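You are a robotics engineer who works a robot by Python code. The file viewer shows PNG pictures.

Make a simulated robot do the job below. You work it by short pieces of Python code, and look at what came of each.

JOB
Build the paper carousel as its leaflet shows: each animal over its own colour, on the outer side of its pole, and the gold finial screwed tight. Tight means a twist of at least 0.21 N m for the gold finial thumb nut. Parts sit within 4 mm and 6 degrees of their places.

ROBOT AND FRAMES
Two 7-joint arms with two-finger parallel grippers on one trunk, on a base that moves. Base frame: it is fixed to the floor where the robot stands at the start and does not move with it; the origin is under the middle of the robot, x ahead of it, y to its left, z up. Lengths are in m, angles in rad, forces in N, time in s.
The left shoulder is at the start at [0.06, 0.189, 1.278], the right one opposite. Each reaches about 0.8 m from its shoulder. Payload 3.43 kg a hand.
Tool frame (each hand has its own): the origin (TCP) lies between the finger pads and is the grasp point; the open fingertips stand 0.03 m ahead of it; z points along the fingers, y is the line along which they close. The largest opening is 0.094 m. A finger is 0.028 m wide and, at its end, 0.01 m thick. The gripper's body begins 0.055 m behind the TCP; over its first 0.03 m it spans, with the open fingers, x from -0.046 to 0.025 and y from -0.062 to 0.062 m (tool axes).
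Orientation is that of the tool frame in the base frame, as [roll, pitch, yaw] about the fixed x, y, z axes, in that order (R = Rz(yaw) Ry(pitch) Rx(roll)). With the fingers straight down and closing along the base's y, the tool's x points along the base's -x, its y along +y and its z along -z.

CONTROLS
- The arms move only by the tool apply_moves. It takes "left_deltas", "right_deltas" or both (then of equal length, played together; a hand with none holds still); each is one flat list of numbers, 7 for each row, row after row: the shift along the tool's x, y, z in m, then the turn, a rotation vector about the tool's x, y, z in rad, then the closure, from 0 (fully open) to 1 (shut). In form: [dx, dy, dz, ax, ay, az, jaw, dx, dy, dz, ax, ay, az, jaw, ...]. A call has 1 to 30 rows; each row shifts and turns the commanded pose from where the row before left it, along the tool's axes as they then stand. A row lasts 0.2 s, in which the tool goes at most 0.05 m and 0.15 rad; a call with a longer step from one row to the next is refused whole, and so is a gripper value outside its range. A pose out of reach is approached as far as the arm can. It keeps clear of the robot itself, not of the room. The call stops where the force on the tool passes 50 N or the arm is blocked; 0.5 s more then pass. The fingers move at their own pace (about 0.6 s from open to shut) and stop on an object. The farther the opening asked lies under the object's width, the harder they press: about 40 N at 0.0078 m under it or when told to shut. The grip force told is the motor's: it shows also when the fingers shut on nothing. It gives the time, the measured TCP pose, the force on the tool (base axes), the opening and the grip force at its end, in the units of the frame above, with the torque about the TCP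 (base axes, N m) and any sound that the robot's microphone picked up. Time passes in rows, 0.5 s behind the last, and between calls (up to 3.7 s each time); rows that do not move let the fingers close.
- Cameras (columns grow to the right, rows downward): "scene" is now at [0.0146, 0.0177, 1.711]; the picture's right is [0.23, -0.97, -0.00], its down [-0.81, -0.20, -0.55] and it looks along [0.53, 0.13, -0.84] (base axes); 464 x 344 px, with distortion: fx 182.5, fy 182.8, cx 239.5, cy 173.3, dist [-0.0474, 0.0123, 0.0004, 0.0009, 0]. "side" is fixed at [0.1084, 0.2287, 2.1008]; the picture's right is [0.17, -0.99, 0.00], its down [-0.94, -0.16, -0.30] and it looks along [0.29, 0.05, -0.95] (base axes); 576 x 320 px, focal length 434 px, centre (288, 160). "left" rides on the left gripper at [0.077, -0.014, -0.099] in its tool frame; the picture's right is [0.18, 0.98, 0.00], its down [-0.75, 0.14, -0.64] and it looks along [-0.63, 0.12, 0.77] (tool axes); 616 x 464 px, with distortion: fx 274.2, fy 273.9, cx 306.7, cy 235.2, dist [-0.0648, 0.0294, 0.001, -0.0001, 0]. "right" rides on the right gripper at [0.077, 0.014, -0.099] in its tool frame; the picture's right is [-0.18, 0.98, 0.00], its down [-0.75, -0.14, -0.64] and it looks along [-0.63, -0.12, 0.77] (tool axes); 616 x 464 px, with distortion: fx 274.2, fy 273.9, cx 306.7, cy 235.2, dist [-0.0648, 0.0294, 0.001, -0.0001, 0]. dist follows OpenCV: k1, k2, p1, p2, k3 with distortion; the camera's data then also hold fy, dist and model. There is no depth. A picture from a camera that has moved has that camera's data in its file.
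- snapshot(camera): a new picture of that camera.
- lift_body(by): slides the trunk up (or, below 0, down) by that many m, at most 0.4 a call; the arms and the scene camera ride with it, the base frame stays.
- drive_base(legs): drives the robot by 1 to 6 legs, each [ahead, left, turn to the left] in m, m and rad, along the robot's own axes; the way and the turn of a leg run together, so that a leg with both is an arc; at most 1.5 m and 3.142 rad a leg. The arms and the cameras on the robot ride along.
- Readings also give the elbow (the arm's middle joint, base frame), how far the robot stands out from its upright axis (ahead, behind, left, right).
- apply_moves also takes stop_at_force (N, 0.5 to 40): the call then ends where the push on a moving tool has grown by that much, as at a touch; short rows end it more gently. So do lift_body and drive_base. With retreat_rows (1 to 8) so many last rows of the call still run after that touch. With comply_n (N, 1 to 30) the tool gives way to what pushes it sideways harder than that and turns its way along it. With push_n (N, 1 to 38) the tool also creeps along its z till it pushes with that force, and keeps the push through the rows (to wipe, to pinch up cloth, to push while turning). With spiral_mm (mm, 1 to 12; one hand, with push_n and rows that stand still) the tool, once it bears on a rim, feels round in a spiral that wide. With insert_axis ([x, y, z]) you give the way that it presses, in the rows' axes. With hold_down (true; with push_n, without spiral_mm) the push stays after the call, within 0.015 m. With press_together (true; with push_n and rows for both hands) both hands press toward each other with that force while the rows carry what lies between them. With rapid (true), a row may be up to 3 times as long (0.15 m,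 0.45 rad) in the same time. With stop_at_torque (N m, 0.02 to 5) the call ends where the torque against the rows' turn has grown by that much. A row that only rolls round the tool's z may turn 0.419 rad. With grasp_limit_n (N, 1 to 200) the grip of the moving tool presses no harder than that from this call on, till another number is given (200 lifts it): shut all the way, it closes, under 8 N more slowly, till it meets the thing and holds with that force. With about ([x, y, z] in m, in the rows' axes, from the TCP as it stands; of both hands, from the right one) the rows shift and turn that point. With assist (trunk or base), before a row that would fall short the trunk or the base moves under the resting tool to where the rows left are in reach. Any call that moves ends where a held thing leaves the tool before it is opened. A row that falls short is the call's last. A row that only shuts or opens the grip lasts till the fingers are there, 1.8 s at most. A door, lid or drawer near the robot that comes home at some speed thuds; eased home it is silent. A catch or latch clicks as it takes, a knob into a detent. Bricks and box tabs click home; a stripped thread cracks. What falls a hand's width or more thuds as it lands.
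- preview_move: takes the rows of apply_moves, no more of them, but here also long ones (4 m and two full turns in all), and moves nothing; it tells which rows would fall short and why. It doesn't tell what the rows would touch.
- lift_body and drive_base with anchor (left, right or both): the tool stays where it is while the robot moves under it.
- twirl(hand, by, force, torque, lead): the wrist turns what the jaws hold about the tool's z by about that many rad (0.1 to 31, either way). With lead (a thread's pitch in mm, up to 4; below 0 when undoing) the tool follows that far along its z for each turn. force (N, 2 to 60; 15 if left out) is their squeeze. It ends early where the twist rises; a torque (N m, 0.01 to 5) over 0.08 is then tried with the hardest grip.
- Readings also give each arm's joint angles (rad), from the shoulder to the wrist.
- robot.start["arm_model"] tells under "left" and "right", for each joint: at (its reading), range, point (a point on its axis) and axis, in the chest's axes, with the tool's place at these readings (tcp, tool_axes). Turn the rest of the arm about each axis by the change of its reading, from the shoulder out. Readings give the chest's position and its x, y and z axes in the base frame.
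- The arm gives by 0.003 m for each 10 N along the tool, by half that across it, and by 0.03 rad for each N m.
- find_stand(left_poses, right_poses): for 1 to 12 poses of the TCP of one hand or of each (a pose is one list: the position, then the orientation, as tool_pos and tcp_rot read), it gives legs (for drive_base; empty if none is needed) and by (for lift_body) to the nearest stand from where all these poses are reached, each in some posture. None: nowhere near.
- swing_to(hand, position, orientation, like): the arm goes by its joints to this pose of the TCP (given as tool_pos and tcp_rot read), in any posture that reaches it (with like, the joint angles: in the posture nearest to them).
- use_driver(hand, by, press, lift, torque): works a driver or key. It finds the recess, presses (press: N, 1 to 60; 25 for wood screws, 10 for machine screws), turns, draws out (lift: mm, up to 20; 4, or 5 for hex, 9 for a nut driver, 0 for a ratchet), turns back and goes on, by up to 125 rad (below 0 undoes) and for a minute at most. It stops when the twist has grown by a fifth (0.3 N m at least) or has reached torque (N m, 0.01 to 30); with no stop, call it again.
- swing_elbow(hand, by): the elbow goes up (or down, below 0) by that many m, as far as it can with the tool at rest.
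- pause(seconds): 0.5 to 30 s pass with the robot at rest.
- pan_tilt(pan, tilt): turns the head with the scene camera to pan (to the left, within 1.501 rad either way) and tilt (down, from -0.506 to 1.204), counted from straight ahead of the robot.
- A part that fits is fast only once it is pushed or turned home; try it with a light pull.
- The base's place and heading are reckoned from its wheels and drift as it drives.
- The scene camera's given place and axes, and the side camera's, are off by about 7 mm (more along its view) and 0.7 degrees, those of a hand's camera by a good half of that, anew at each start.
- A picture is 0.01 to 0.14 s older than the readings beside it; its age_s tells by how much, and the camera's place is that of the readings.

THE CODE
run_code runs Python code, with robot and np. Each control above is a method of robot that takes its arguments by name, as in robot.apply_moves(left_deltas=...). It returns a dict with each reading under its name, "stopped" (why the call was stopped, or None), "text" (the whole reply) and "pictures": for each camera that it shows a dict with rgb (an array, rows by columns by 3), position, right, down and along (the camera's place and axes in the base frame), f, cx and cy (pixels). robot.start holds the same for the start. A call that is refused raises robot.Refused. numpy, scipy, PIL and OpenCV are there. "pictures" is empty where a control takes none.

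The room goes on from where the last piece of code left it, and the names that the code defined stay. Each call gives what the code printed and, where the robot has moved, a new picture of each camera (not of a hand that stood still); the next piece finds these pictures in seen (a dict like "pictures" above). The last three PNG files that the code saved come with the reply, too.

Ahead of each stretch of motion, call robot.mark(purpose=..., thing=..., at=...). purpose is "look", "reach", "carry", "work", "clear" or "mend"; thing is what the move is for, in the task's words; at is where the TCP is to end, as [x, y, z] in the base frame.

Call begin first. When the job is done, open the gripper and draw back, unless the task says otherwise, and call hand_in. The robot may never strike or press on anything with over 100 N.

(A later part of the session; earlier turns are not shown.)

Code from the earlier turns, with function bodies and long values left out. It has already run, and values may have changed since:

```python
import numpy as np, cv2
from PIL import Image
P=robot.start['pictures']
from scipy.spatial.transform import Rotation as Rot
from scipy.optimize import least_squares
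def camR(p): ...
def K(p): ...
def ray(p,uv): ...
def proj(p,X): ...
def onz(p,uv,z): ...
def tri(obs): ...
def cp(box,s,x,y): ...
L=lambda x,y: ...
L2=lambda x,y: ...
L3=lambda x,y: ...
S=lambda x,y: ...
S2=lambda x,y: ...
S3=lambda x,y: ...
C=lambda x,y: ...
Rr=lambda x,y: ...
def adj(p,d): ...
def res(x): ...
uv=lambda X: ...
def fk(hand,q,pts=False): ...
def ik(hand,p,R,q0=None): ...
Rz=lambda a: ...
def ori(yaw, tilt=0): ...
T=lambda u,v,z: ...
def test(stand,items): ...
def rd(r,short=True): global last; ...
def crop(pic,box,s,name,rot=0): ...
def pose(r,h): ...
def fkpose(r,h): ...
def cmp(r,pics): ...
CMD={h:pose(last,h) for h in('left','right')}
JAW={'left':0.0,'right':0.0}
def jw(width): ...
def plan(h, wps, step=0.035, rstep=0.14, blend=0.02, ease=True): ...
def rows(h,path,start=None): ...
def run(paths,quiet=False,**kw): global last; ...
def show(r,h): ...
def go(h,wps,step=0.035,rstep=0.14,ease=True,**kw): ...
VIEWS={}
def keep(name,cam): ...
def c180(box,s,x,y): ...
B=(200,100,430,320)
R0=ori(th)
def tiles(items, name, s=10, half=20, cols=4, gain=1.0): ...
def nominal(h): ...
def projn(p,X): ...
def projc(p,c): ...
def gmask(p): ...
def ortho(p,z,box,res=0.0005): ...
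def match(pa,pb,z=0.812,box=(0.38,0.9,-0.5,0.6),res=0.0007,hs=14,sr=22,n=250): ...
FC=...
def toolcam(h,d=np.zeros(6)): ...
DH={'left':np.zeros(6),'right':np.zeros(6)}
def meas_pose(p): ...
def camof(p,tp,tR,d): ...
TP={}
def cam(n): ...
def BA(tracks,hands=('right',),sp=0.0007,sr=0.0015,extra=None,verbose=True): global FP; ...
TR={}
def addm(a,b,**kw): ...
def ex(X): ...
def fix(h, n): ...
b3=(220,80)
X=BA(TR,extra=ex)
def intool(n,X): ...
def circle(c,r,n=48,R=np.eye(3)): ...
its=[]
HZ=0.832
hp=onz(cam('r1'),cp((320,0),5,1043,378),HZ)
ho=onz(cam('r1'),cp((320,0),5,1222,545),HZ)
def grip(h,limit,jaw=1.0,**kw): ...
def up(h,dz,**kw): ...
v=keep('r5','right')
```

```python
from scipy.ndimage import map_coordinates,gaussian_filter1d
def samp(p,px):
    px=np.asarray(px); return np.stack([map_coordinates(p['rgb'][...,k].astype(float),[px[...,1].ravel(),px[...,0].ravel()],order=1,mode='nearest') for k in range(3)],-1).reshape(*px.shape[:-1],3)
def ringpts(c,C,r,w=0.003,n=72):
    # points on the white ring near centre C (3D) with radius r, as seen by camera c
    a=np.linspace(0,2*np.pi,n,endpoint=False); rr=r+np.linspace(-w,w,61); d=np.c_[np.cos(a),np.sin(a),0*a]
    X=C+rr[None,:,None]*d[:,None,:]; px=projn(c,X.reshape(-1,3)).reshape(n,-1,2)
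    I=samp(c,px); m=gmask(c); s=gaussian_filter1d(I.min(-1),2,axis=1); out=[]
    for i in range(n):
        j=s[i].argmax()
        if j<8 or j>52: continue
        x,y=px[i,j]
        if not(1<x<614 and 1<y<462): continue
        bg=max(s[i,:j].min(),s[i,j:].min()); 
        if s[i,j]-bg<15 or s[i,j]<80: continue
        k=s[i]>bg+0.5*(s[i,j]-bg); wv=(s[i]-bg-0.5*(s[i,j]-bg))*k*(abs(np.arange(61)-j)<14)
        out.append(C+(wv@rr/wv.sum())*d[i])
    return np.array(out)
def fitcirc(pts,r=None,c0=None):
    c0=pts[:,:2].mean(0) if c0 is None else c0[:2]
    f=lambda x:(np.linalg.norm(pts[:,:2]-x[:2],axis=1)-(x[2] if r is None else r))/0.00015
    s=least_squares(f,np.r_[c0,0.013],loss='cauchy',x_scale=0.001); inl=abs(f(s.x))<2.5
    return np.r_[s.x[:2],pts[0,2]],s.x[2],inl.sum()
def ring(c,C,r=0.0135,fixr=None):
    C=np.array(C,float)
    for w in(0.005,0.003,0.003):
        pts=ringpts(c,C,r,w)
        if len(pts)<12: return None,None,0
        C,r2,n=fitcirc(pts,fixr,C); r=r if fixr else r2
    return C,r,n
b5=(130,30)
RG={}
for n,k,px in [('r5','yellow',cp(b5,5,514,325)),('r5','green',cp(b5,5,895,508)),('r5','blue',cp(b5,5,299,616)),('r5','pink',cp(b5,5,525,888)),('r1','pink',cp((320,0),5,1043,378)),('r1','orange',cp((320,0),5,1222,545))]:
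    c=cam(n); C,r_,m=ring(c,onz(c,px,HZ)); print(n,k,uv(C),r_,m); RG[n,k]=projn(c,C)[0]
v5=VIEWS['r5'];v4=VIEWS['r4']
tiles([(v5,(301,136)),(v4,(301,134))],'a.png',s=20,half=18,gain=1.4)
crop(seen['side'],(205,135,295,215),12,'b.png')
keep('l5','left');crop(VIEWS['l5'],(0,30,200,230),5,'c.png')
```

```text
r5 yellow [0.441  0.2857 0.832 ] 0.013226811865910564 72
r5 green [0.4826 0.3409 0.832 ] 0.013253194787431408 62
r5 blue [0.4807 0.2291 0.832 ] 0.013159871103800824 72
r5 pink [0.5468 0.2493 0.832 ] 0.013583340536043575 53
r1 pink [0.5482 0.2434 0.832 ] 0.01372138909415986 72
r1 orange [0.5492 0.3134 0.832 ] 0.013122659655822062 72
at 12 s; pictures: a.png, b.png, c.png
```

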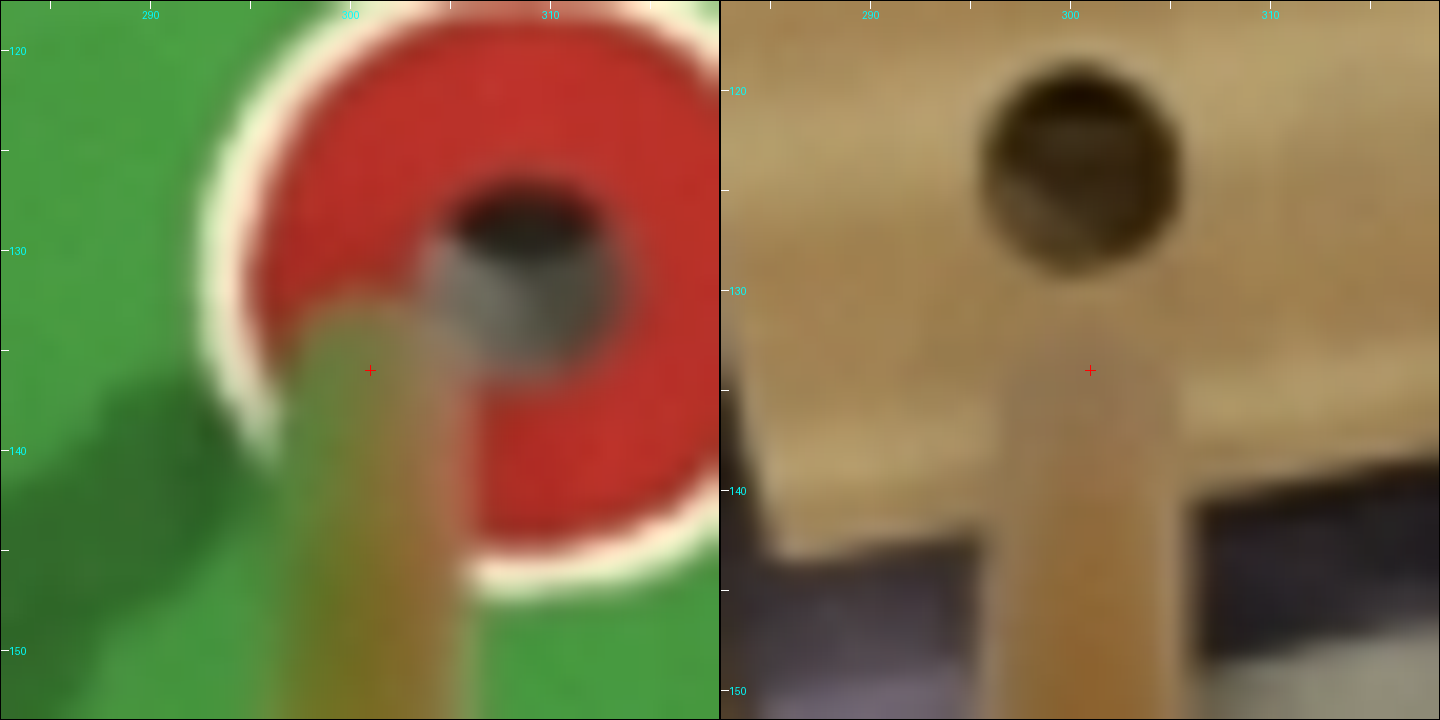

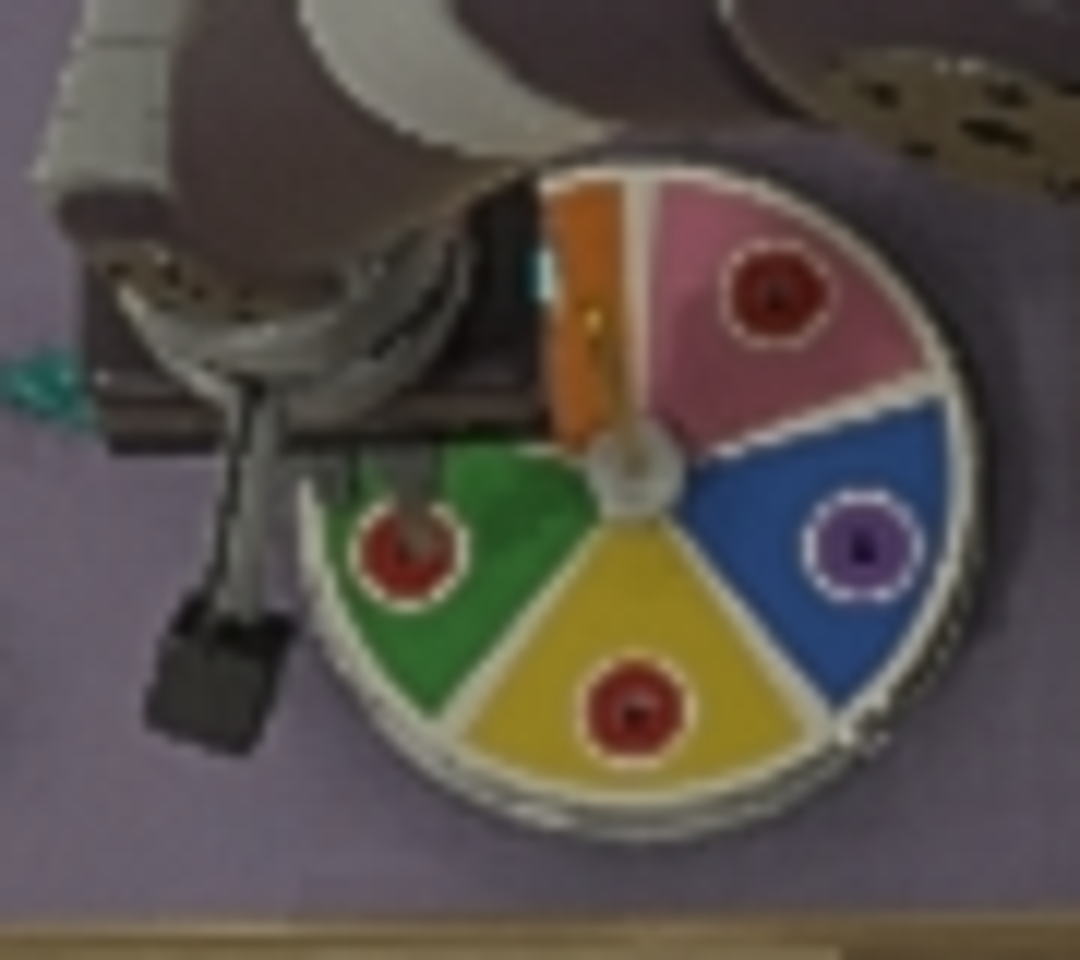

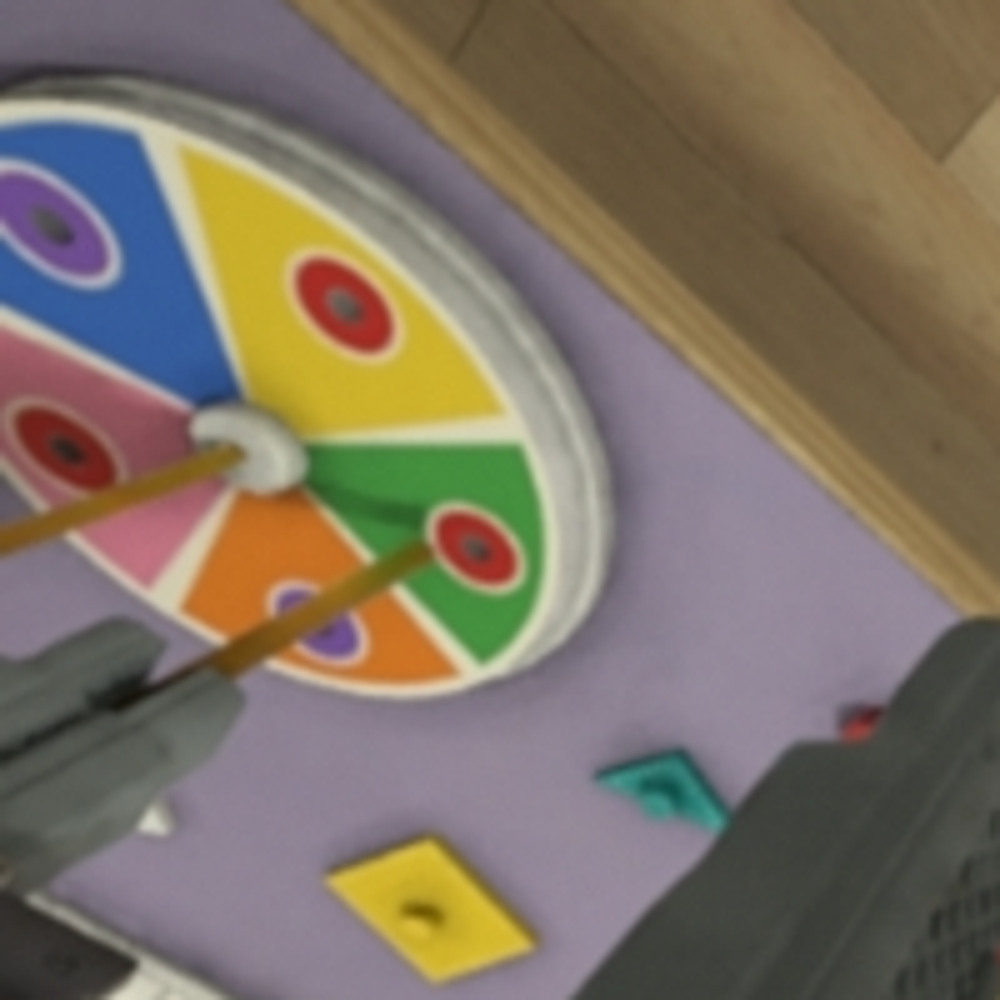

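```python
bl=(0,30)
for k,px in [('yellow',cp(bl,5,345,305)),('green',cp(bl,5,476,549)),('blue',cp(bl,5,55,226)),('pink',cp(bl,5,66,452)),('orange',cp(bl,5,320,623))]:
    c=cam('l1'); C,r_,m=ring(c,onz(c,px,HZ)); print(k,uv(C),r_,m); RG['l1',k]=projn(c,C)[0]
COL=['yellow','blue','pink','orange','green']
for k in COL: TR[k]=[(n,px,0.2) for (n,kk),px in RG.items() if kk==k]
print(addm('r3','r4',box=(0.38,0.9,-0.5,0.0),z=0.817),addm('r1','r5',box=(0.4,0.75,-0.1,0.6),z=0.828),addm('l1','r5',box=(0.36,0.75,0.1,0.8),z=0.825))
def ex(X):
    p=np.array([uv(X['pt%d'%i]) for i in range(5)]); r=list((p[:,2]-p[:,2].mean())/0.0003)
    h=np.array([X[k] for k in COL]); z=(h[:,0]+1j*h[:,1]); z=z-z.mean(); w=np.exp(2j*np.pi*np.arange(5)/5); a=(z/w).mean(); e=(z-a*w)/0.0001
    return r+list(e.real)+list(e.imag)+list((h[:,2]-h[:,2].mean())/0.0001)
X=BA(TR,hands=('right','left'),extra=ex)
for k in COL: print(k,uv(X[k]))
CC=np.mean([X[k] for k in COL],0); print(uv(CC),np.linalg.norm(X['pink']-CC))
tiles([(P['left'],(209,157)),(P['left'],(208,205)),(P['left'],(384,187)),(P['left'],(369,224)),(VIEWS['l5'],(209,157)),(VIEWS['l5'],(208,205)),(VIEWS['l5'],(384,187)),(VIEWS['l5'],(83,140))],'a.png',gain=1.3,half=16,s=12)
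```

```text
yellow [0.442  0.2841 0.832 ] 0.013332785828254284 72
green [0.4845 0.3382 0.832 ] 0.013296043700112696 72
blue [0.4806 0.227  0.832 ] 0.013058215787155318 54
pink [0.5472 0.2464 0.832 ] 0.01424321993057527 43
orange [0.5495 0.3147 0.832 ] 0.012668248306686534 72
45 2 15
rms 0.2115039630787299 it 16 fp [0.0141 0.0011]
right [ 0.0062 -0.0031  0.0023  0.0002 -0.004   0.0021] sd [0.0004 0.0004 0.0008 0.0028 0.0022 0.0017] cam at [ 0.0767  0.0202 -0.0953]
left [ 0.0057  0.001  -0.0049  0.0048  0.0053 -0.0054] sd [0.0019 0.002  0.0022 0.0036 0.0032 0.0032] cam at [ 0.0804 -0.0088 -0.1034]
l1 [-0.2  0.   0.1 -0.3  0.1  0.4]
r1 [-0.2  0.6  0.  -0.1  0.2 -0.1]
r2 [ 0.6  0.7 -0.2  0.2 -0.3 -0.5]
r3 [-0.2 -0.4  0.2  0.5 -0.1  0.7]
r4 [-0.1 -0.5  0.  -0.4  0.  -0.7]
r5 [ 0.  -0.4 -0.1 -0.2  0.  -0.6]
yellow [0.4418 0.2839 0.8277]
blue [0.4818 0.2261 0.8277]
pink [0.5491 0.2464 0.8277]
orange [0.5506 0.3166 0.8277]
green [0.4843 0.3398 0.8277]
[0.5015 0.2825 0.8277] 0.059785641435674046
at 12 s; pictures: a.png
```

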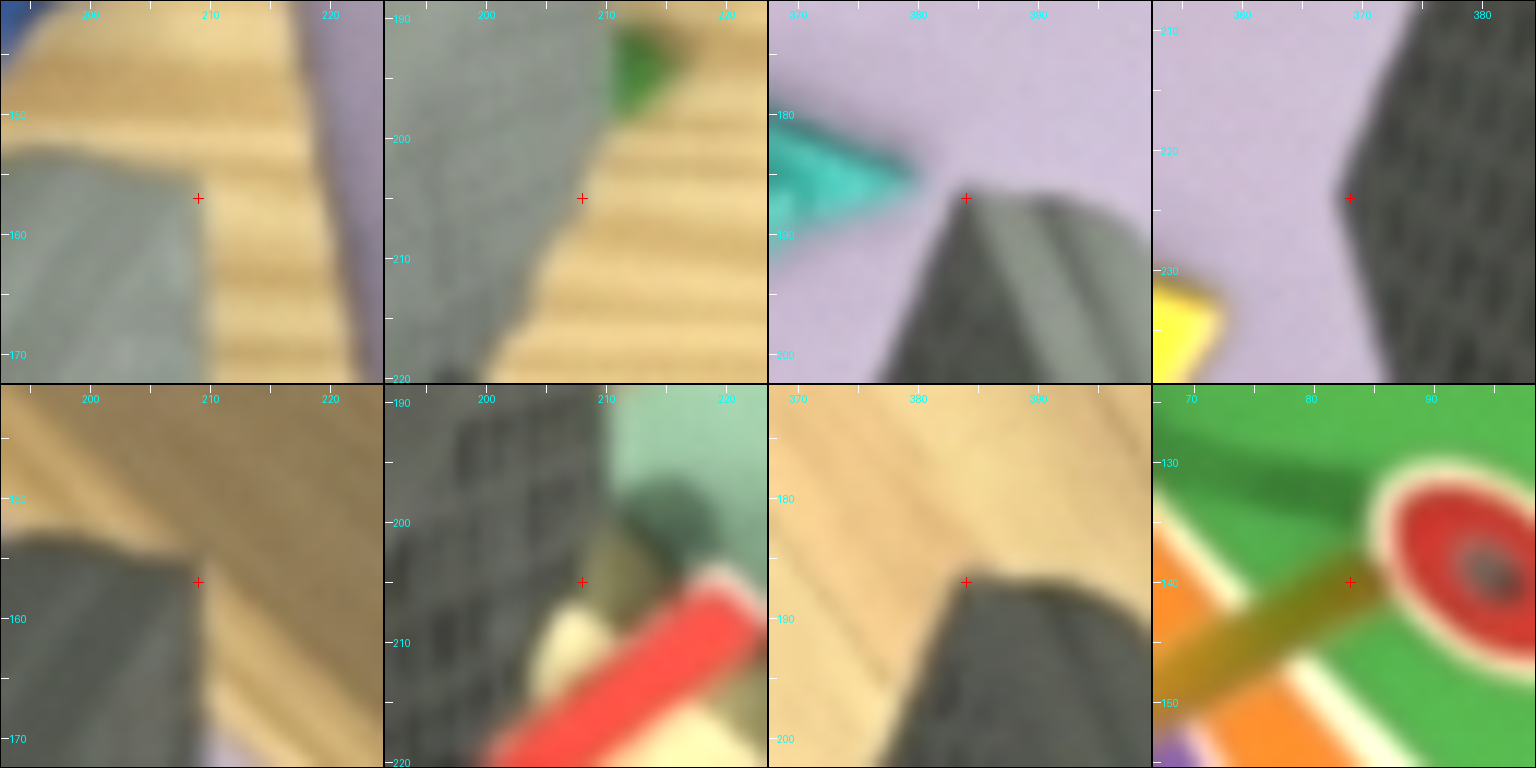

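```python
FC['left']=[((1,-1,0.094),(209.4,155.0)),((-1,-1,0.094),(210.6,199.5)),((1,1,0.094),(383.2,185.7)),((-1,1,0.094),(367.8,223.5))]
X=BA(TR,hands=('right','left'),extra=ex)
HOLE={k:X[k] for k in COL}; CC=np.mean([X[k] for k in COL],0); print(uv(CC),np.linalg.norm(X['pink']-CC))
def recam(n,like):
    TP[n]=TP[like]
recam('l5','l1')
def strip(c,A,B,w=0.010,n=120,m=81):
    # picture resampled along the 3D line A-B; columns: sideways offset
    t=np.linspace(0,1,n)[:,None]; Xl=A+t*(B-A); s=np.cross(B-A,c['position']-A); s/=np.linalg.norm(s)
    o=np.linspace(-w,w,m); Xs=Xl[:,None,:]+o[None,:,None]*s
    return samp(c,projn(c,Xs.reshape(-1,3)).reshape(n,m,2)),s,o
def showstrips(l,name,r=0.004,gain=1.3,w=0.010):
    ims=[]
    for c,A,B in l:
        I,s,o=strip(c,A,B,w=w,n=900,m=301); I=np.clip(I*gain,0,255).astype(np.uint8)
        for x in(-r,r): I[::6,int(round(150+x/w*150))]=[0,255,255]
        L_=np.linalg.norm(B-A)
        for k in range(int(L_/0.01)+1): I[min(899,int(k*0.01/L_*899)),:15]=255
        ims.append(I); ims.append(np.zeros((900,6,3),np.uint8))
    Image.fromarray(np.hstack(ims)).save(name)
tip,e=tri([(cam('r5'),(300.9,136.5)),(cam('l5'),(84,140.2))]); print(uv(tip),e,intool('r5',tip))
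tp,tR=TP['r5']; print('tool',uv(tp),Rot.from_matrix(tR@R0.T).as_rotvec())
top=tp+tR@[-0.003,0,0.005]; d=(tip-top)/np.linalg.norm(tip-top)
showstrips([(cam('r5'),tip+0.02*d,tip-0.1*d),(cam('l5'),tip+0.02*d,tip-0.1*d)],'a.png')
tiles([(cam(n),projn(cam(n),tip)[0],[projn(cam(n),circle(tip,0.004)),projn(cam(n),circle(HOLE['green'],0.0043))]) for n in('r5','l5')],'b.png',s=20,half=18,gain=1.4)
```

```text
rms 0.21001097433527235 it 33 fp [0.014  0.0011]
right [ 0.0062 -0.003   0.0024  0.0007 -0.0042  0.0019] sd [0.0004 0.0004 0.0008 0.0028 0.0022 0.0016] cam at [ 0.0766  0.0202 -0.0952]
left [ 0.005   0.0022 -0.0073  0.0042  0.008  -0.0036] sd [0.0004 0.0005 0.0008 0.0029 0.0023 0.0018] cam at [ 0.0808 -0.0096 -0.106 ]
l1 [-0.2  0.  -0.1 -0.2  0.4  0.3]
r1 [-0.2  0.6  0.  -0.   0.3 -0.2]
r2 [ 0.7  0.7 -0.2  0.2 -0.4 -0.5]
r3 [-0.2 -0.4  0.2  0.5 -0.1  0.7]
r4 [-0.1 -0.5  0.  -0.4  0.  -0.7]
r5 [ 0.  -0.4  0.1 -0.3  0.1 -0.4]
[0.5016 0.2825 0.8277] 0.05981553627485279
[0.4786 0.3343 0.8519] [[0.0, 0.0], [-0.0, -0.0]] [-0.0008  0.0002  0.1247]
tool [0.4777 0.3341 0.9766] [ 0.0004 -0.0002 -0.0004]
at 12 s; pictures: a.png, b.png
```

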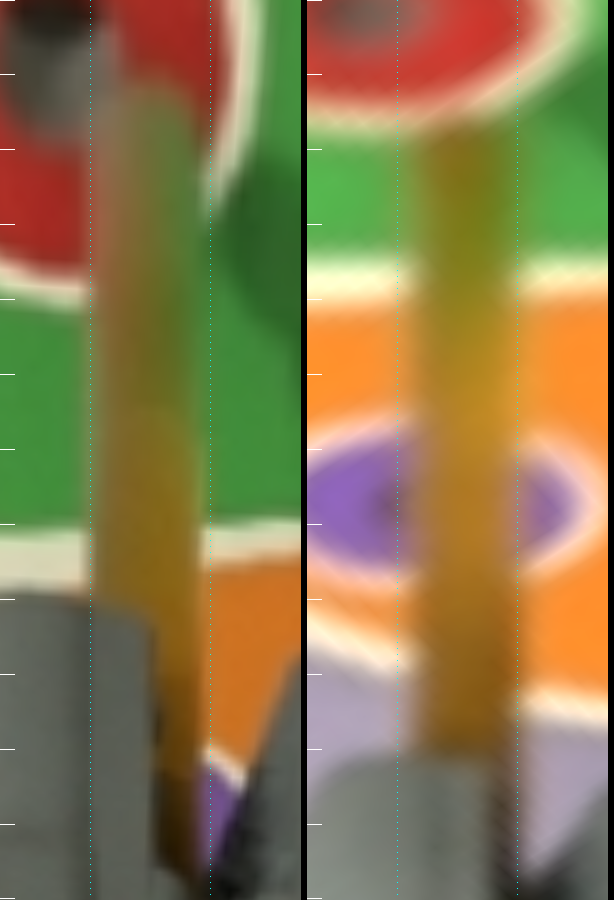

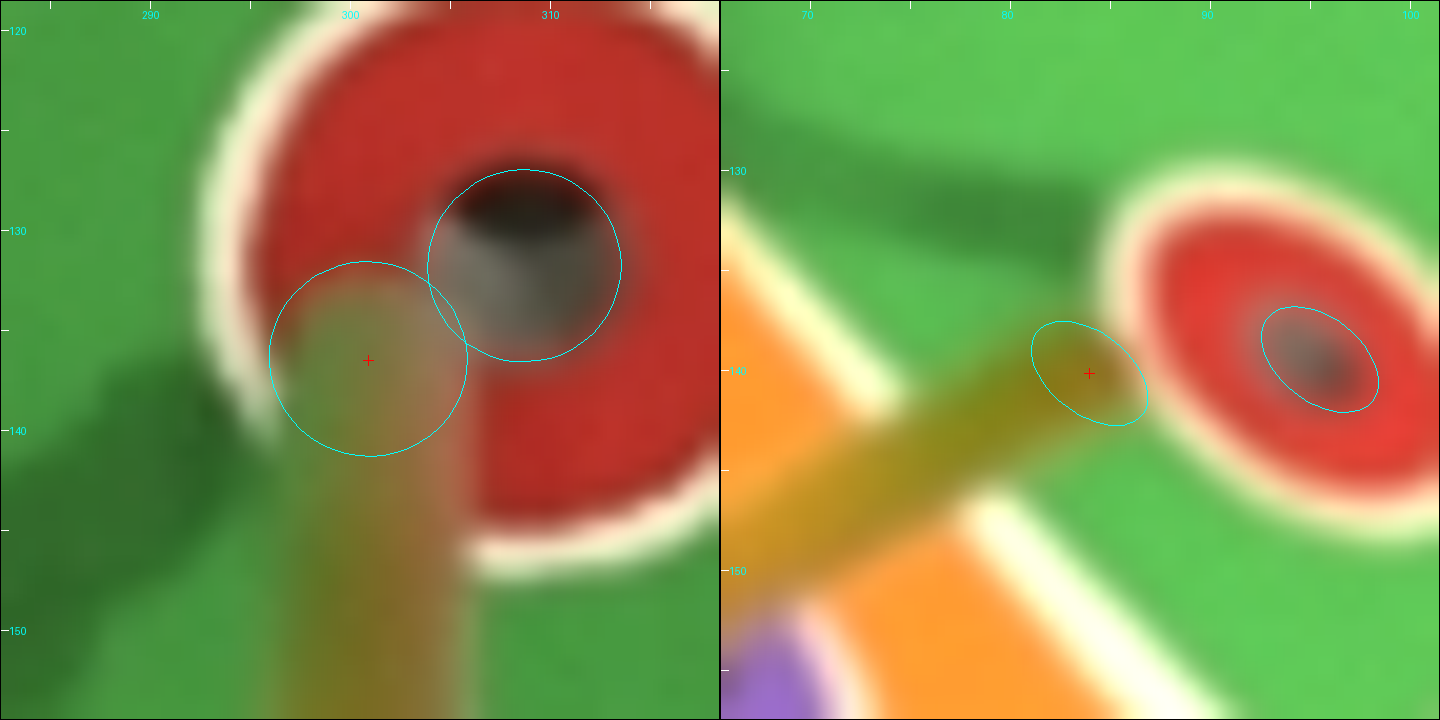

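```python
def edgeoff(c,A,B,r=0.0038,w=0.008,seg=1,tol=0.0007):
    # sideways offset of a cylinder's centre line from A-B (mean over the stretch)
    I,s,o=strip(c,A,B,w=w,n=60,m=161); I=(I/255)**2.2 if False else I
    g=np.linalg.norm(gaussian_filter1d(I,2,axis=1,order=1),axis=2); g=np.sqrt(g).mean(0)
    best=(-1,0,0)
    for i in range(len(o)):
        for j in range(i+1,len(o)):
            if abs(o[j]-o[i]-2*r)<2*tol and g[i]*g[j]>best[0]: best=(g[i]*g[j],i,j)
    _,i,j=best
    return (o[i]+o[j])/2,(o[j]-o[i])/2,s
def fitaxis(A,B,specs,r=0.0038,verbose=True,tilt_sd=0.02):
    # A: lower end, B: upper end; specs: (cam,t0,t1) stretches; returns shifted A,B
    A=A.copy();B=B.copy()
    for it in range(2):
        M=[];y=[];info=[]
        for c,t0,t1 in specs:
            o,rr,s=edgeoff(c,A+t0*(B-A),A+t1*(B-A),r,w=r+0.004); t=(t0+t1)/2
            M.append(np.r_[s[:2]*(1-t),s[:2]*t]);y.append(o);info.append((round(o*1e3,2),round(rr*1e3,2)))
        M=np.array(M);y=np.array(y); L_=np.linalg.norm(B-A)
        Pr=np.array([[1,0,-1,0],[0,1,0,-1]])*0.0002/(tilt_sd*L_); Pr2=np.eye(4)*0.0002/0.005
        x=np.linalg.lstsq(np.vstack([M,Pr,Pr2]),np.r_[y,np.zeros(6)],rcond=None)[0]; A[:2]+=x[:2];B[:2]+=x[2:]
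        if verbose and it==1: print(info)
    return A,B
A,Bt=fitaxis(tip,top,[(cam('r5'),0.03,0.25),(cam('r5'),0.25,0.45),(cam('l5'),0.05,0.3),(cam('l5'),0.3,0.62)])
print(intool('r5',A),intool('r5',Bt)); print('to go',uv(HOLE['green']-A))
```

```text
[(np.float64(0.58), np.float64(4.39)), (np.float64(-0.54), np.float64(3.46)), (np.float64(0.44), np.float64(3.27)), (np.float64(0.15), np.float64(3.46))]
[0.0102 0.0028 0.1247] [0.007  0.0032 0.005 ]
to go [ 0.0168  0.0028 -0.0243]
at 12 s; pictures: none, as the robot has not moved
```

```python
def diffpic(a,b,g=3):
    A=a['rgb'].astype(float);B_=b['rgb'].astype(float)
    k=np.median((A+1)/(B_+1),axis=(0,1)); q=dict(a); q['rgb']=np.clip(128+g*(A-B_*k),0,255).astype(np.uint8); return q
dq=diffpic(cam('l5'),cam('l1'),1.5)
o,vv=ray(cam('r5'),(300.9,136.3))
cands=[o+vv*(z-o[2])/vv[2] for z in(0.852,0.8425)]
tiles([(dq,(85,140),[projn(dq,circle(c,0.0035))]) for c in cands]+[(cam('l1'),(85,140)),(cam('l5'),(85,140))],'a.png',s=24,half=12,cols=2)
```

```text
at 12 s; pictures: a.png
```

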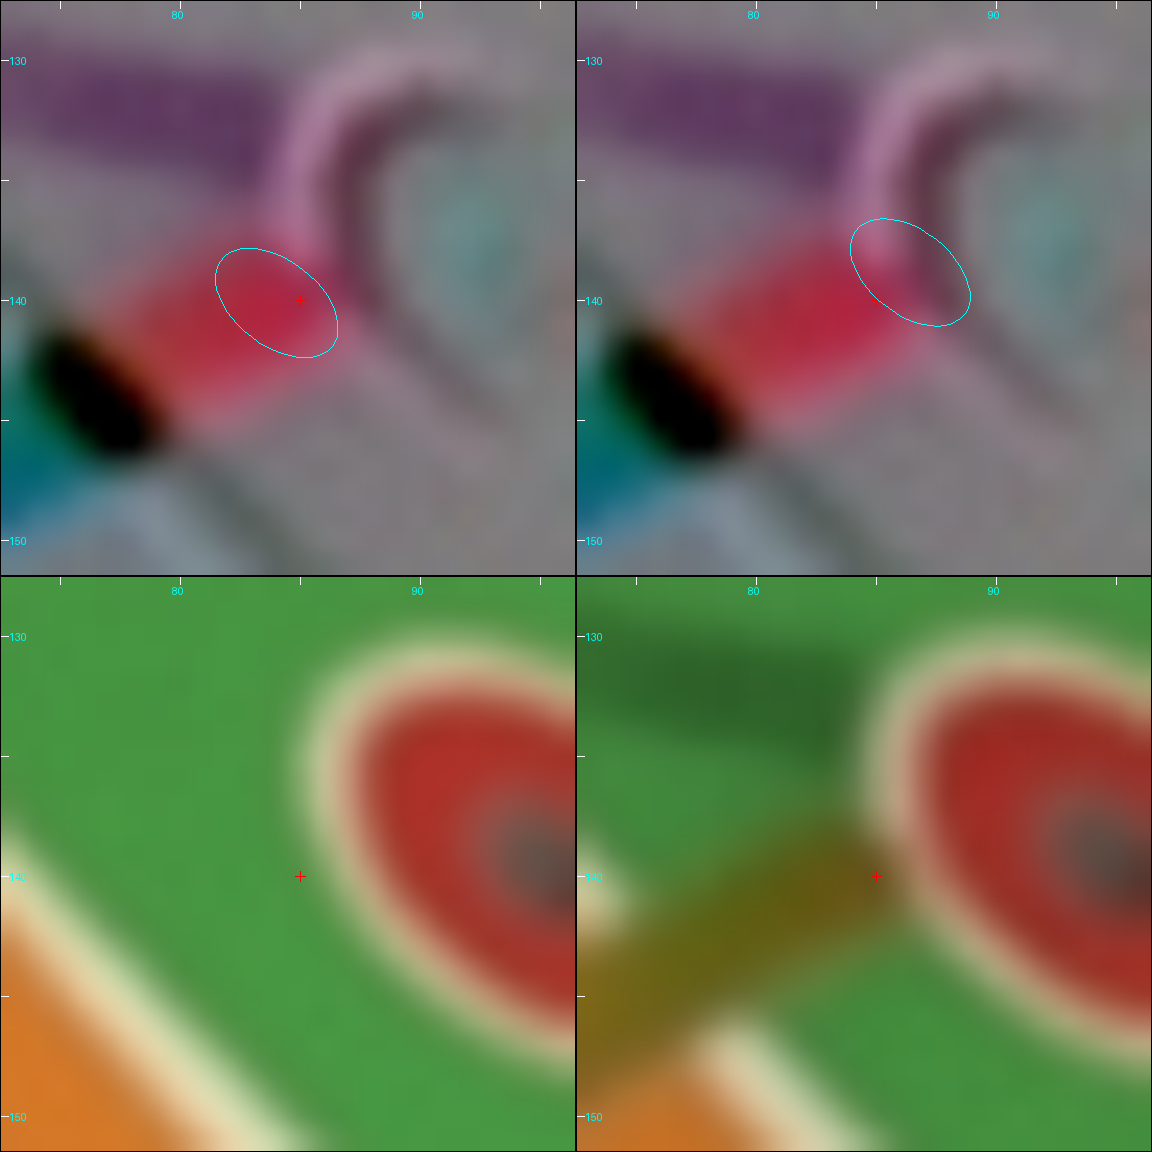

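```python
HZ=CC[2]; RR=0.0135
def locate(n,holes=None,sp=0.0012,sr=0.002,verbose=True,minpts=25):
    # refine a view's tool pose on the white rings (HOLE is the map)
    p=VIEWS[n]; m=meas_pose(p); TP[n]=m; h=p['cam']; d=DH[h]
    tpf=lambda e:(m[0]+e[:3],Rot.from_rotvec(e[3:]).as_matrix()@m[1])
    e=np.zeros(6)
    for it,w in enumerate((0.005,0.003,0.003)):
        c=cam(n); O=[]
        for k in holes or COL:
            if not ((HOLE[k]-c['position'])@c['along']>0.02): continue
            pts=ringpts(c,HOLE[k],RR,w)
            if len(pts)>=minpts//2: O+=[(HOLE[k],ray(c,px)[1]@camR(c)) for px in projn(c,pts)]
        if len(O)<minpts: print(n,'no rings'); return
        Hc=np.array([o[0] for o in O]); D_=np.array([o[1] for o in O])
        def f(e):
            c=camof(p,*tpf(e),d); v=D_@camR(c).T; Xp=c['position']+v*((HZ-c['position'][2])/v[:,2])[:,None]
            a=(np.linalg.norm(Xp-Hc,axis=1)-RR)/0.0003
            return np.r_[np.sign(a)*np.sqrt(np.log1p(a*a)),e[:3]/sp,e[3:]/sr]
        s=least_squares(f,e,x_scale=0.001); e=s.x; TP[n]=tpf(e)
    if verbose: print(n,'corr',np.round(e*1e3,1),'n',len(O),'med',np.round(np.median(abs(s.fun[:-6]))*0.3,2))
for n in('r5','l5'):
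    for k in ['yellow','green','blue']:
        C,r_,m=ring(cam(n),HOLE[k]); print(n,k,np.round((C-HOLE[k])*1e3,2),r_,m)
locate('r5');locate('l5')
tip,e=tri([(cam('r5'),(300.9,136.3)),(cam('l5'),(84.2,140.1))]); print(uv(tip),e,intool('r5',tip))
```

```text
r5 yellow [-0.    0.04  0.  ] 0.013454102951269548 72
r5 green [-0.09  0.04  0.  ] 0.013461571434355647 62
r5 blue [0.05 0.04 0.  ] 0.013399813316464025 72
l5 yellow [ 0.45 -0.78  0.  ] 0.013610661847965909 72
l5 green [ 0.59 -0.75  0.  ] 0.013487206095643236 67
l5 blue [ 0.23 -0.89  0.  ] 0.013303606490500093 52
r5 corr [ 0.2 -0.5  0.3  0.5  1.1 -0.8] n 259 med 0.08
l5 corr [-0.9 -1.5 -0.   0.8 -0.6  4.4] n 265 med 0.15
[0.4793 0.3345 0.8499] [[0.5, 0.1], [-0.2, -0.2]] [-0.0016  0.0004  0.1269]
at 12 s; pictures: none, as the robot has not moved
```

```python
TIP=np.array([-0.0021,0.0003,0.1283])
def shift(h,d,**kw): return go(h,[(CMD[h][0]+np.array(d),)],**kw)
def inworld(n,x): return TP[n][0]+TP[n][1]@x
d=HOLE['green']+[0,0,0.005]-inworld('r5',TIP); print(uv(d))
r=shift('right',d,step=0.012)
keep('r6','right');keep('l6','left');locate('r6');locate('l6')
t=inworld('r6',TIP); print('tip-hole',uv(t-HOLE['green'])*1e3)
def over(names,pts,name,s=20,half=18,gain=1.4,cols=4):
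    tiles([(cam(n),projn(cam(n),pts[0][0])[0],[projn(cam(n),circle(c,r_)) for c,r_ in pts]) for n in names],name,s=s,half=half,gain=gain,cols=cols)
over(['r6','l6'],[(t,0.0035),(HOLE['green'],0.0044)],'a.png')
```

```text
[ 0.0044  0.0054 -0.0158]
right uvz [0.482  0.3399 0.9613] err [-2.1 -1.9 -0.9] fkerr [-1.4 -3.2 -1.6] rerr [-0.    -0.001 -0.001] F [0.8, -0.7, -0.2] T [0.01, -0.03, 0.03] w 0.0067 g 31.1 chest [0.1866, 0.0553, 1.276]
["right joints allow a turn about the tool's z of: [1.571, -4.189]"]
r6 corr [ 0.5 -0.4  0.8  0.2  1.  -0.6] n 259 med 0.07
l6 corr [-0.1  0.3 -0.6 -1.  -0.9  1.5] n 239 med 0.15
tip-hole [ 0.5853 -0.2619  5.7653]
at 13 s; pictures: scene, right, side, a.png
```

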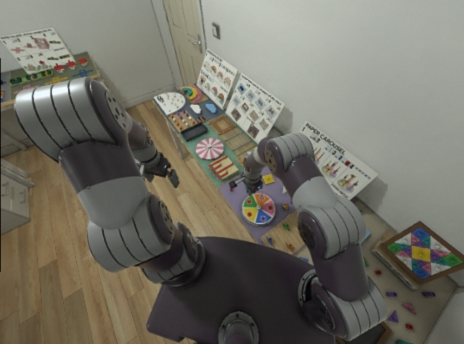

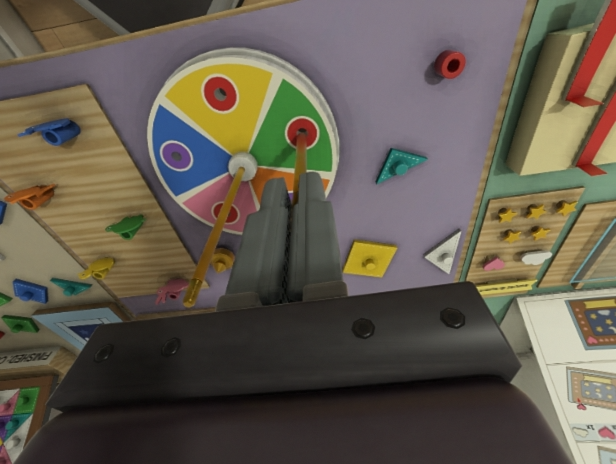

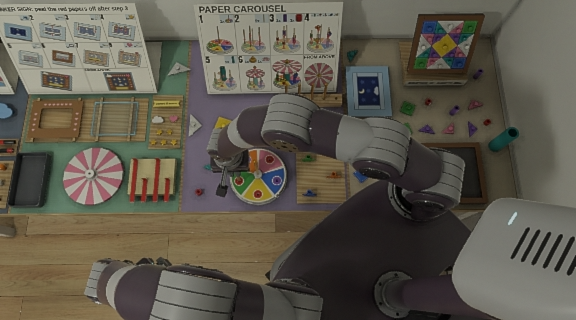

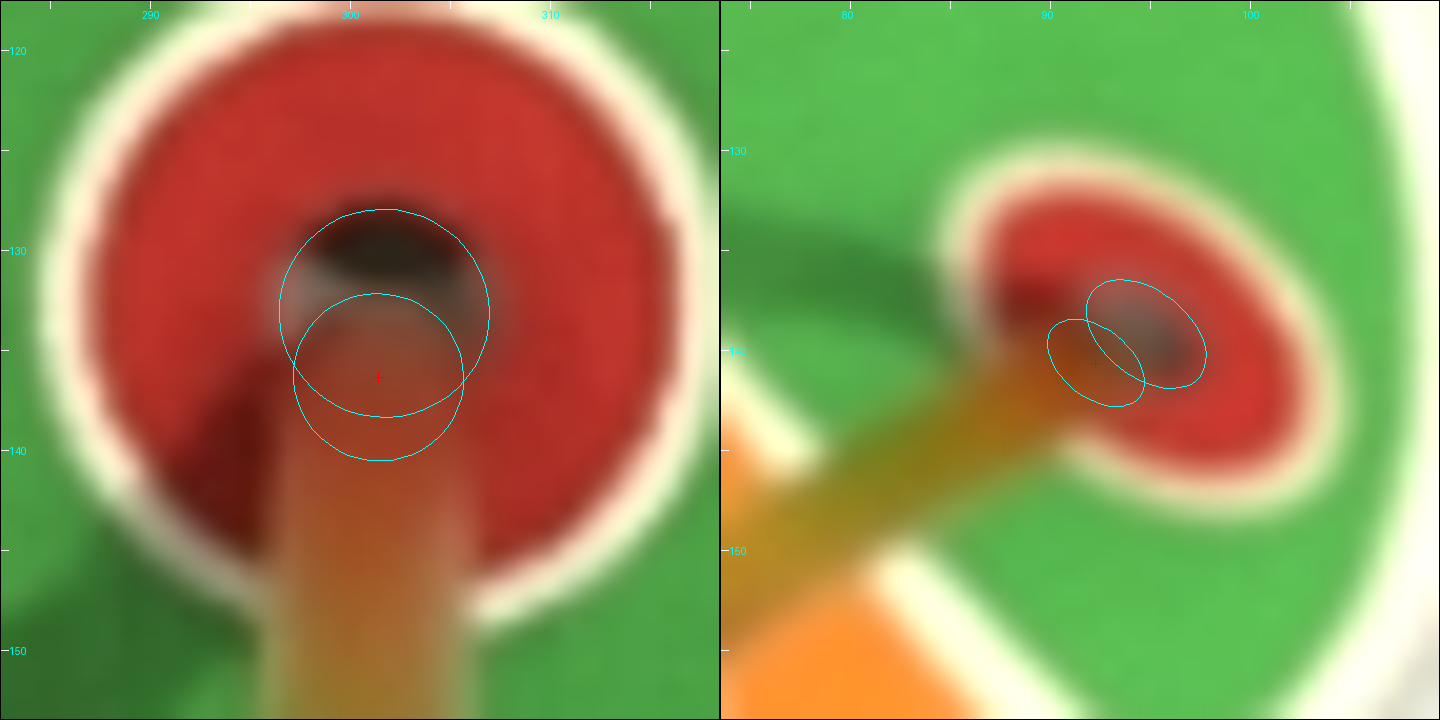

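```python
def lower(h,dxy,depth,step=0.002,force=4,first=None,**kw):
    p,R=CMD[h]; p1=p+np.array([dxy[0],dxy[1],0]); n=int(np.ceil(depth/step))
    path=[(p1+[0,0,-depth*(i+1)/n],R,JAW[h]) for i in range(n)]
    return run({h:path},stop_at_force=force,**kw)
robot.mark(purpose='work',thing='pole',at=(CMD['right'][0]+[0,0,-0.024]).tolist())
z0=TP['r6'][0][2]
r=lower('right',(HOLE['green']-t)[:2],0.028)
keep('r7','right');keep('l7','left');locate('r7');locate('l7')
t=inworld('r7',TIP); print('tip-hole',uv(t-HOLE['green'])*1e3)
over(['r7','l7'],[(HOLE['green'],0.0044)],'a.png')
```

```text
right uvz [0.483  0.3406 0.9426] err [0. 0. 0.] fkerr [ 0.2 -3.1 -2.1] rerr [0. 0. 0.] F [-0.5, 0.0, 0.9] T [-0.02, 0.08, -0.01] w 0.0067 g 30.9 chest [0.1865, 0.0553, 1.2759]
STOPPED stopped in row 12 (right hand): the force on the tool changed by as much as was asked; the commanded pose now lies on the row's line, as far along as the tool got
["right joints allow a turn about the tool's z of: [1.571, -4.189]", "stopped in row 12 (right hand): the force on the tool changed by as much as was asked; the commanded pose now lies on the row's line, as far along as the tool got"]
r7 corr [-0.1 -0.4 -0.2 -0.1  1.7 -0.1] n 261 med 0.07
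l7 corr [ 0.7  0.2 -0.4 -1.6  1.8  1.9] n 221 med 0.13
tip-hole [ -0.0472   0.0918 -14.0474]
at 16 s; pictures: scene, right, side, a.png
```

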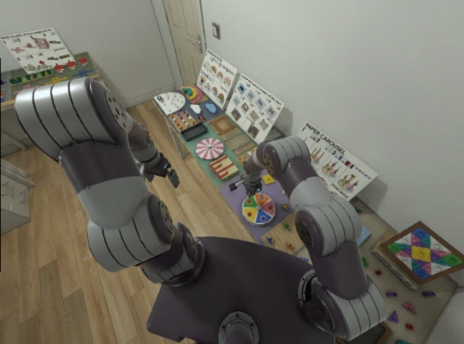

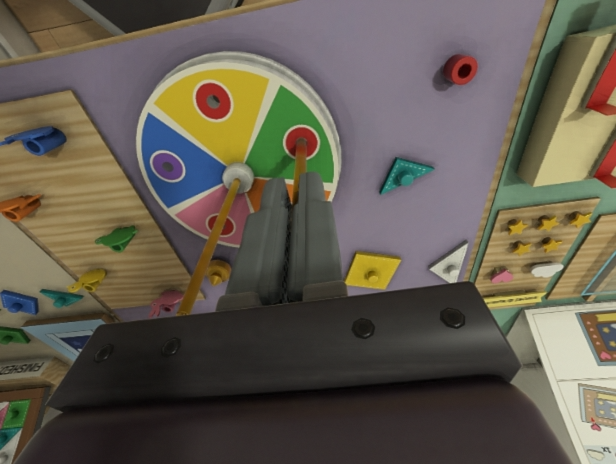

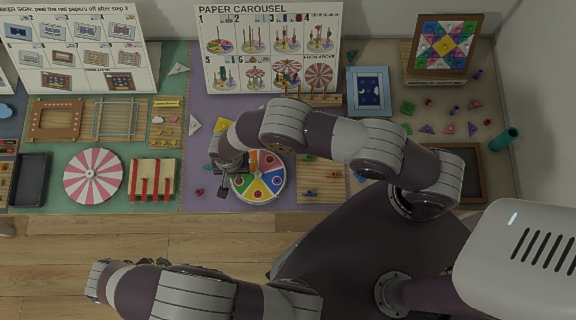

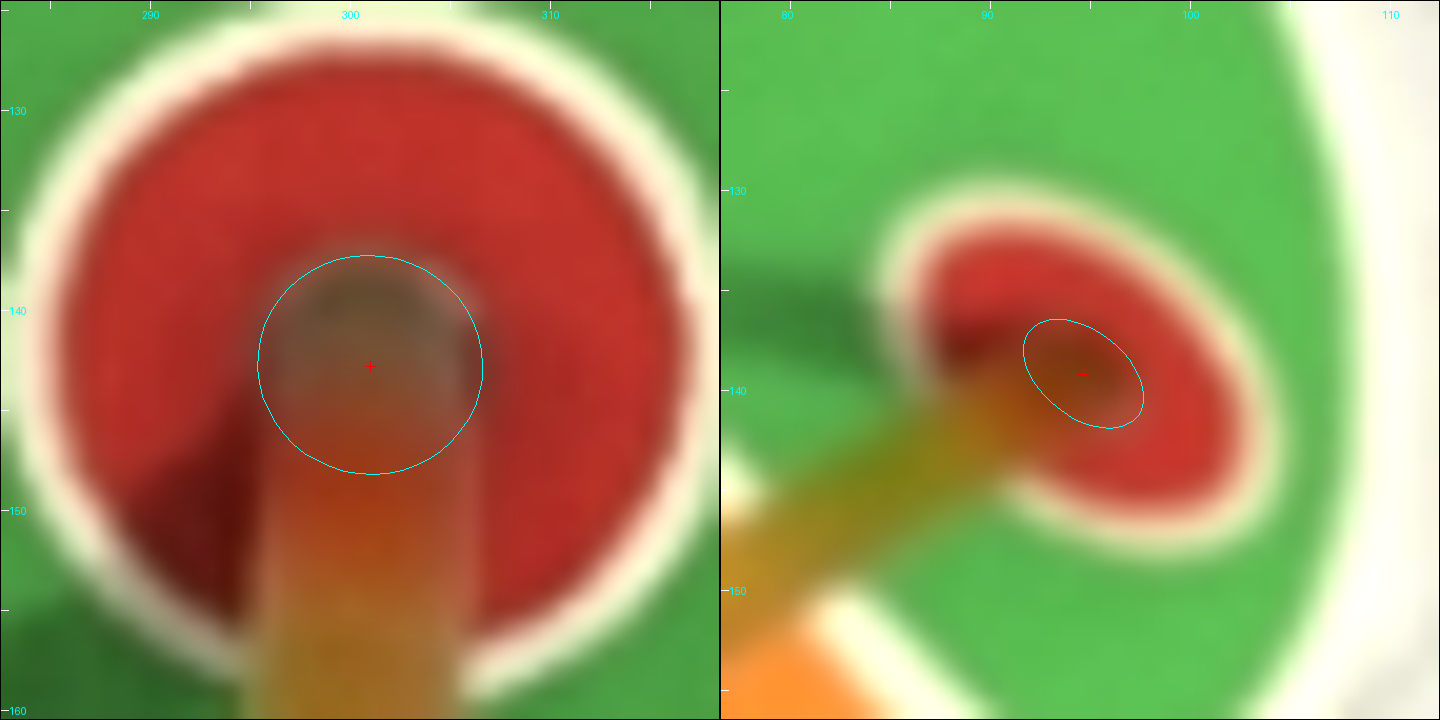

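```python
def press(h,force,n=5,**kw):
    return run({h:[(CMD[h][0],CMD[h][1],JAW[h])]*n},push_n=force,**kw)
r=press('right',12,6)
keep('r8','right');locate('r8')
t=inworld('r8',TIP); print('tip-hole',uv(t-HOLE['green'])*1e3)
```

```text
right uvz [0.4835 0.3414 0.9419] err [0. 0. 0.] fkerr [-0.5 -2.3  0.5] rerr [0. 0. 0.] F [-0.1, -1.5, 11.9] T [-0.21, -0.04, -0.04] w 0.0067 g 31.0 chest [0.1857, 0.0544, 1.2776]
["right joints allow a turn about the tool's z of: [1.571, -4.189]"]
r8 corr [-0.6 -0.7 -0.2  0.1  1.6 -0.5] n 262 med 0.07
tip-hole [  0.0251   0.8067 -14.2555]
at 18 s; pictures: scene, side
```

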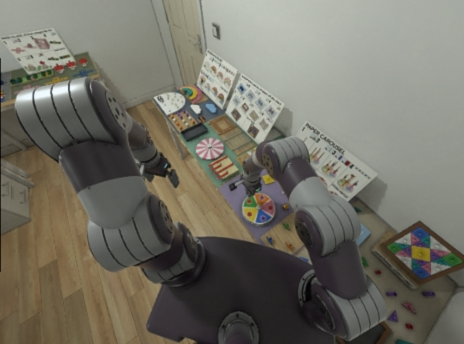

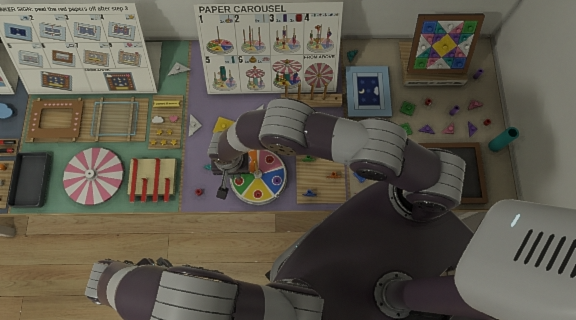

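```python
p,R=CMD['right']
r=run({'right':[(p+[0,0,0.001*i],R,1.0) for i in(1,2,3,4,4,4,4)]},stop_at_force=4)
keep('r9','right');locate('r9')
t=inworld('r9',TIP); print('tip-hole',uv(t-HOLE['green'])*1e3)
```

```text
right uvz [0.484  0.3413 0.942 ] err [0. 0. 0.] fkerr [-0.2 -2.   0.4] rerr [0. 0. 0.] F [-0.8, -0.2, 0.0] T [-0.02, 0.08, -0.02] w 0.0067 g 31.4 chest [0.1866, 0.0558, 1.2772]
STOPPED stopped in row 2 (right hand): the force on the tool changed by as much as was asked; the commanded pose now lies on the row's line, as far along as the tool got
["right joints allow a turn about the tool's z of: [1.571, -4.189]", "stopped in row 2 (right hand): the force on the tool changed by as much as was asked; the commanded pose now lies on the row's line, as far along as the tool got"]
r9 corr [-0.6 -1.4 -0.4 -0.5  1.9 -0.4] n 264 med 0.07
tip-hole [ -0.0864   0.6863 -14.0775]
at 18 s; pictures: scene, side
```

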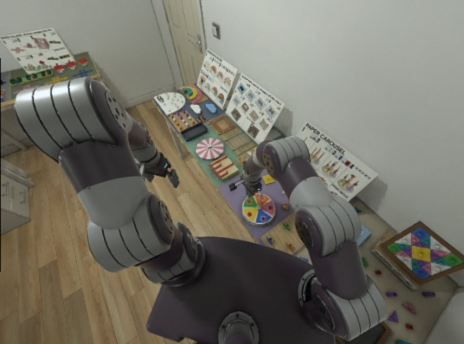

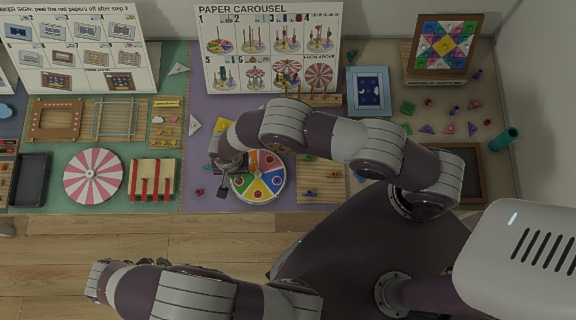

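```python
p,R=CMD['right']
r=run({'right':[(p+[0,0,0.001*i],R,1.0) for i in(1,2,3,3,3,3)]},stop_at_force=4)
keep('r10','right');locate('r10');keep('l10','left');locate('l10')
t=inworld('r10',TIP); print('tip-hole',uv(t-HOLE['green'])*1e3)
```

```text
right uvz [0.484  0.3408 0.9442] err [ 0.1 -0.4 -0.8] fkerr [-1.4 -1.3  0. ] rerr [ 0.    -0.002  0.   ] F [0.2, -0.3, 0.1] T [-0.02, -0.03, 0.01] w 0.0067 g 31.6 chest [0.1867, 0.0558, 1.2773]
["right joints allow a turn about the tool's z of: [1.571, -4.189]"]
r10 corr [-1.3 -0.9  0.1  0.1  1.3 -0.8] n 262 med 0.07
l10 corr [ 0.3 -0.4 -0.3 -1.1  2.   2.3] n 243 med 0.14
tip-hole [ -0.2543   1.1889 -11.6414]
at 20 s; pictures: scene, side
```

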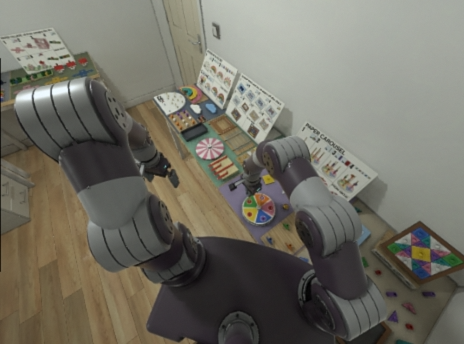

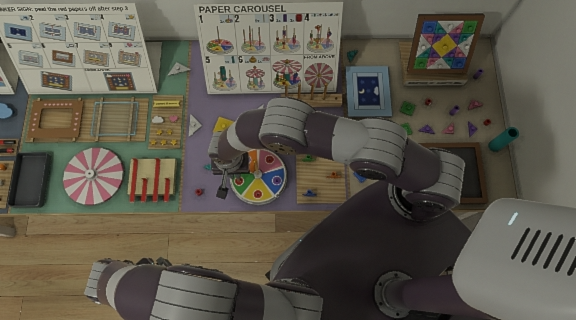

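```python
its=[]
for n,k in [('r10','yellow'),('r5','yellow'),('r5','green'),('r6','green')]:
    c=cam(n); its.append((c,projn(c,HOLE[k])[0],[projn(c,circle(HOLE[k],0.0044)[:30]),projn(c,circle(HOLE[k]-[0,0,0.015],0.0044))]))
for n,k in [('r10','yellow'),('r10','blue'),('r10','green'),('r7','green')]:
    c=cam(n); its.append((c,projn(c,HOLE[k])[0]))
tiles(its,'a.png',s=16,half=12,gain=1.5)
crop(VIEWS['r10'],(120,30,400,280),5,'b.png')
```

```text
at 20 s; pictures: a.png, b.png
```

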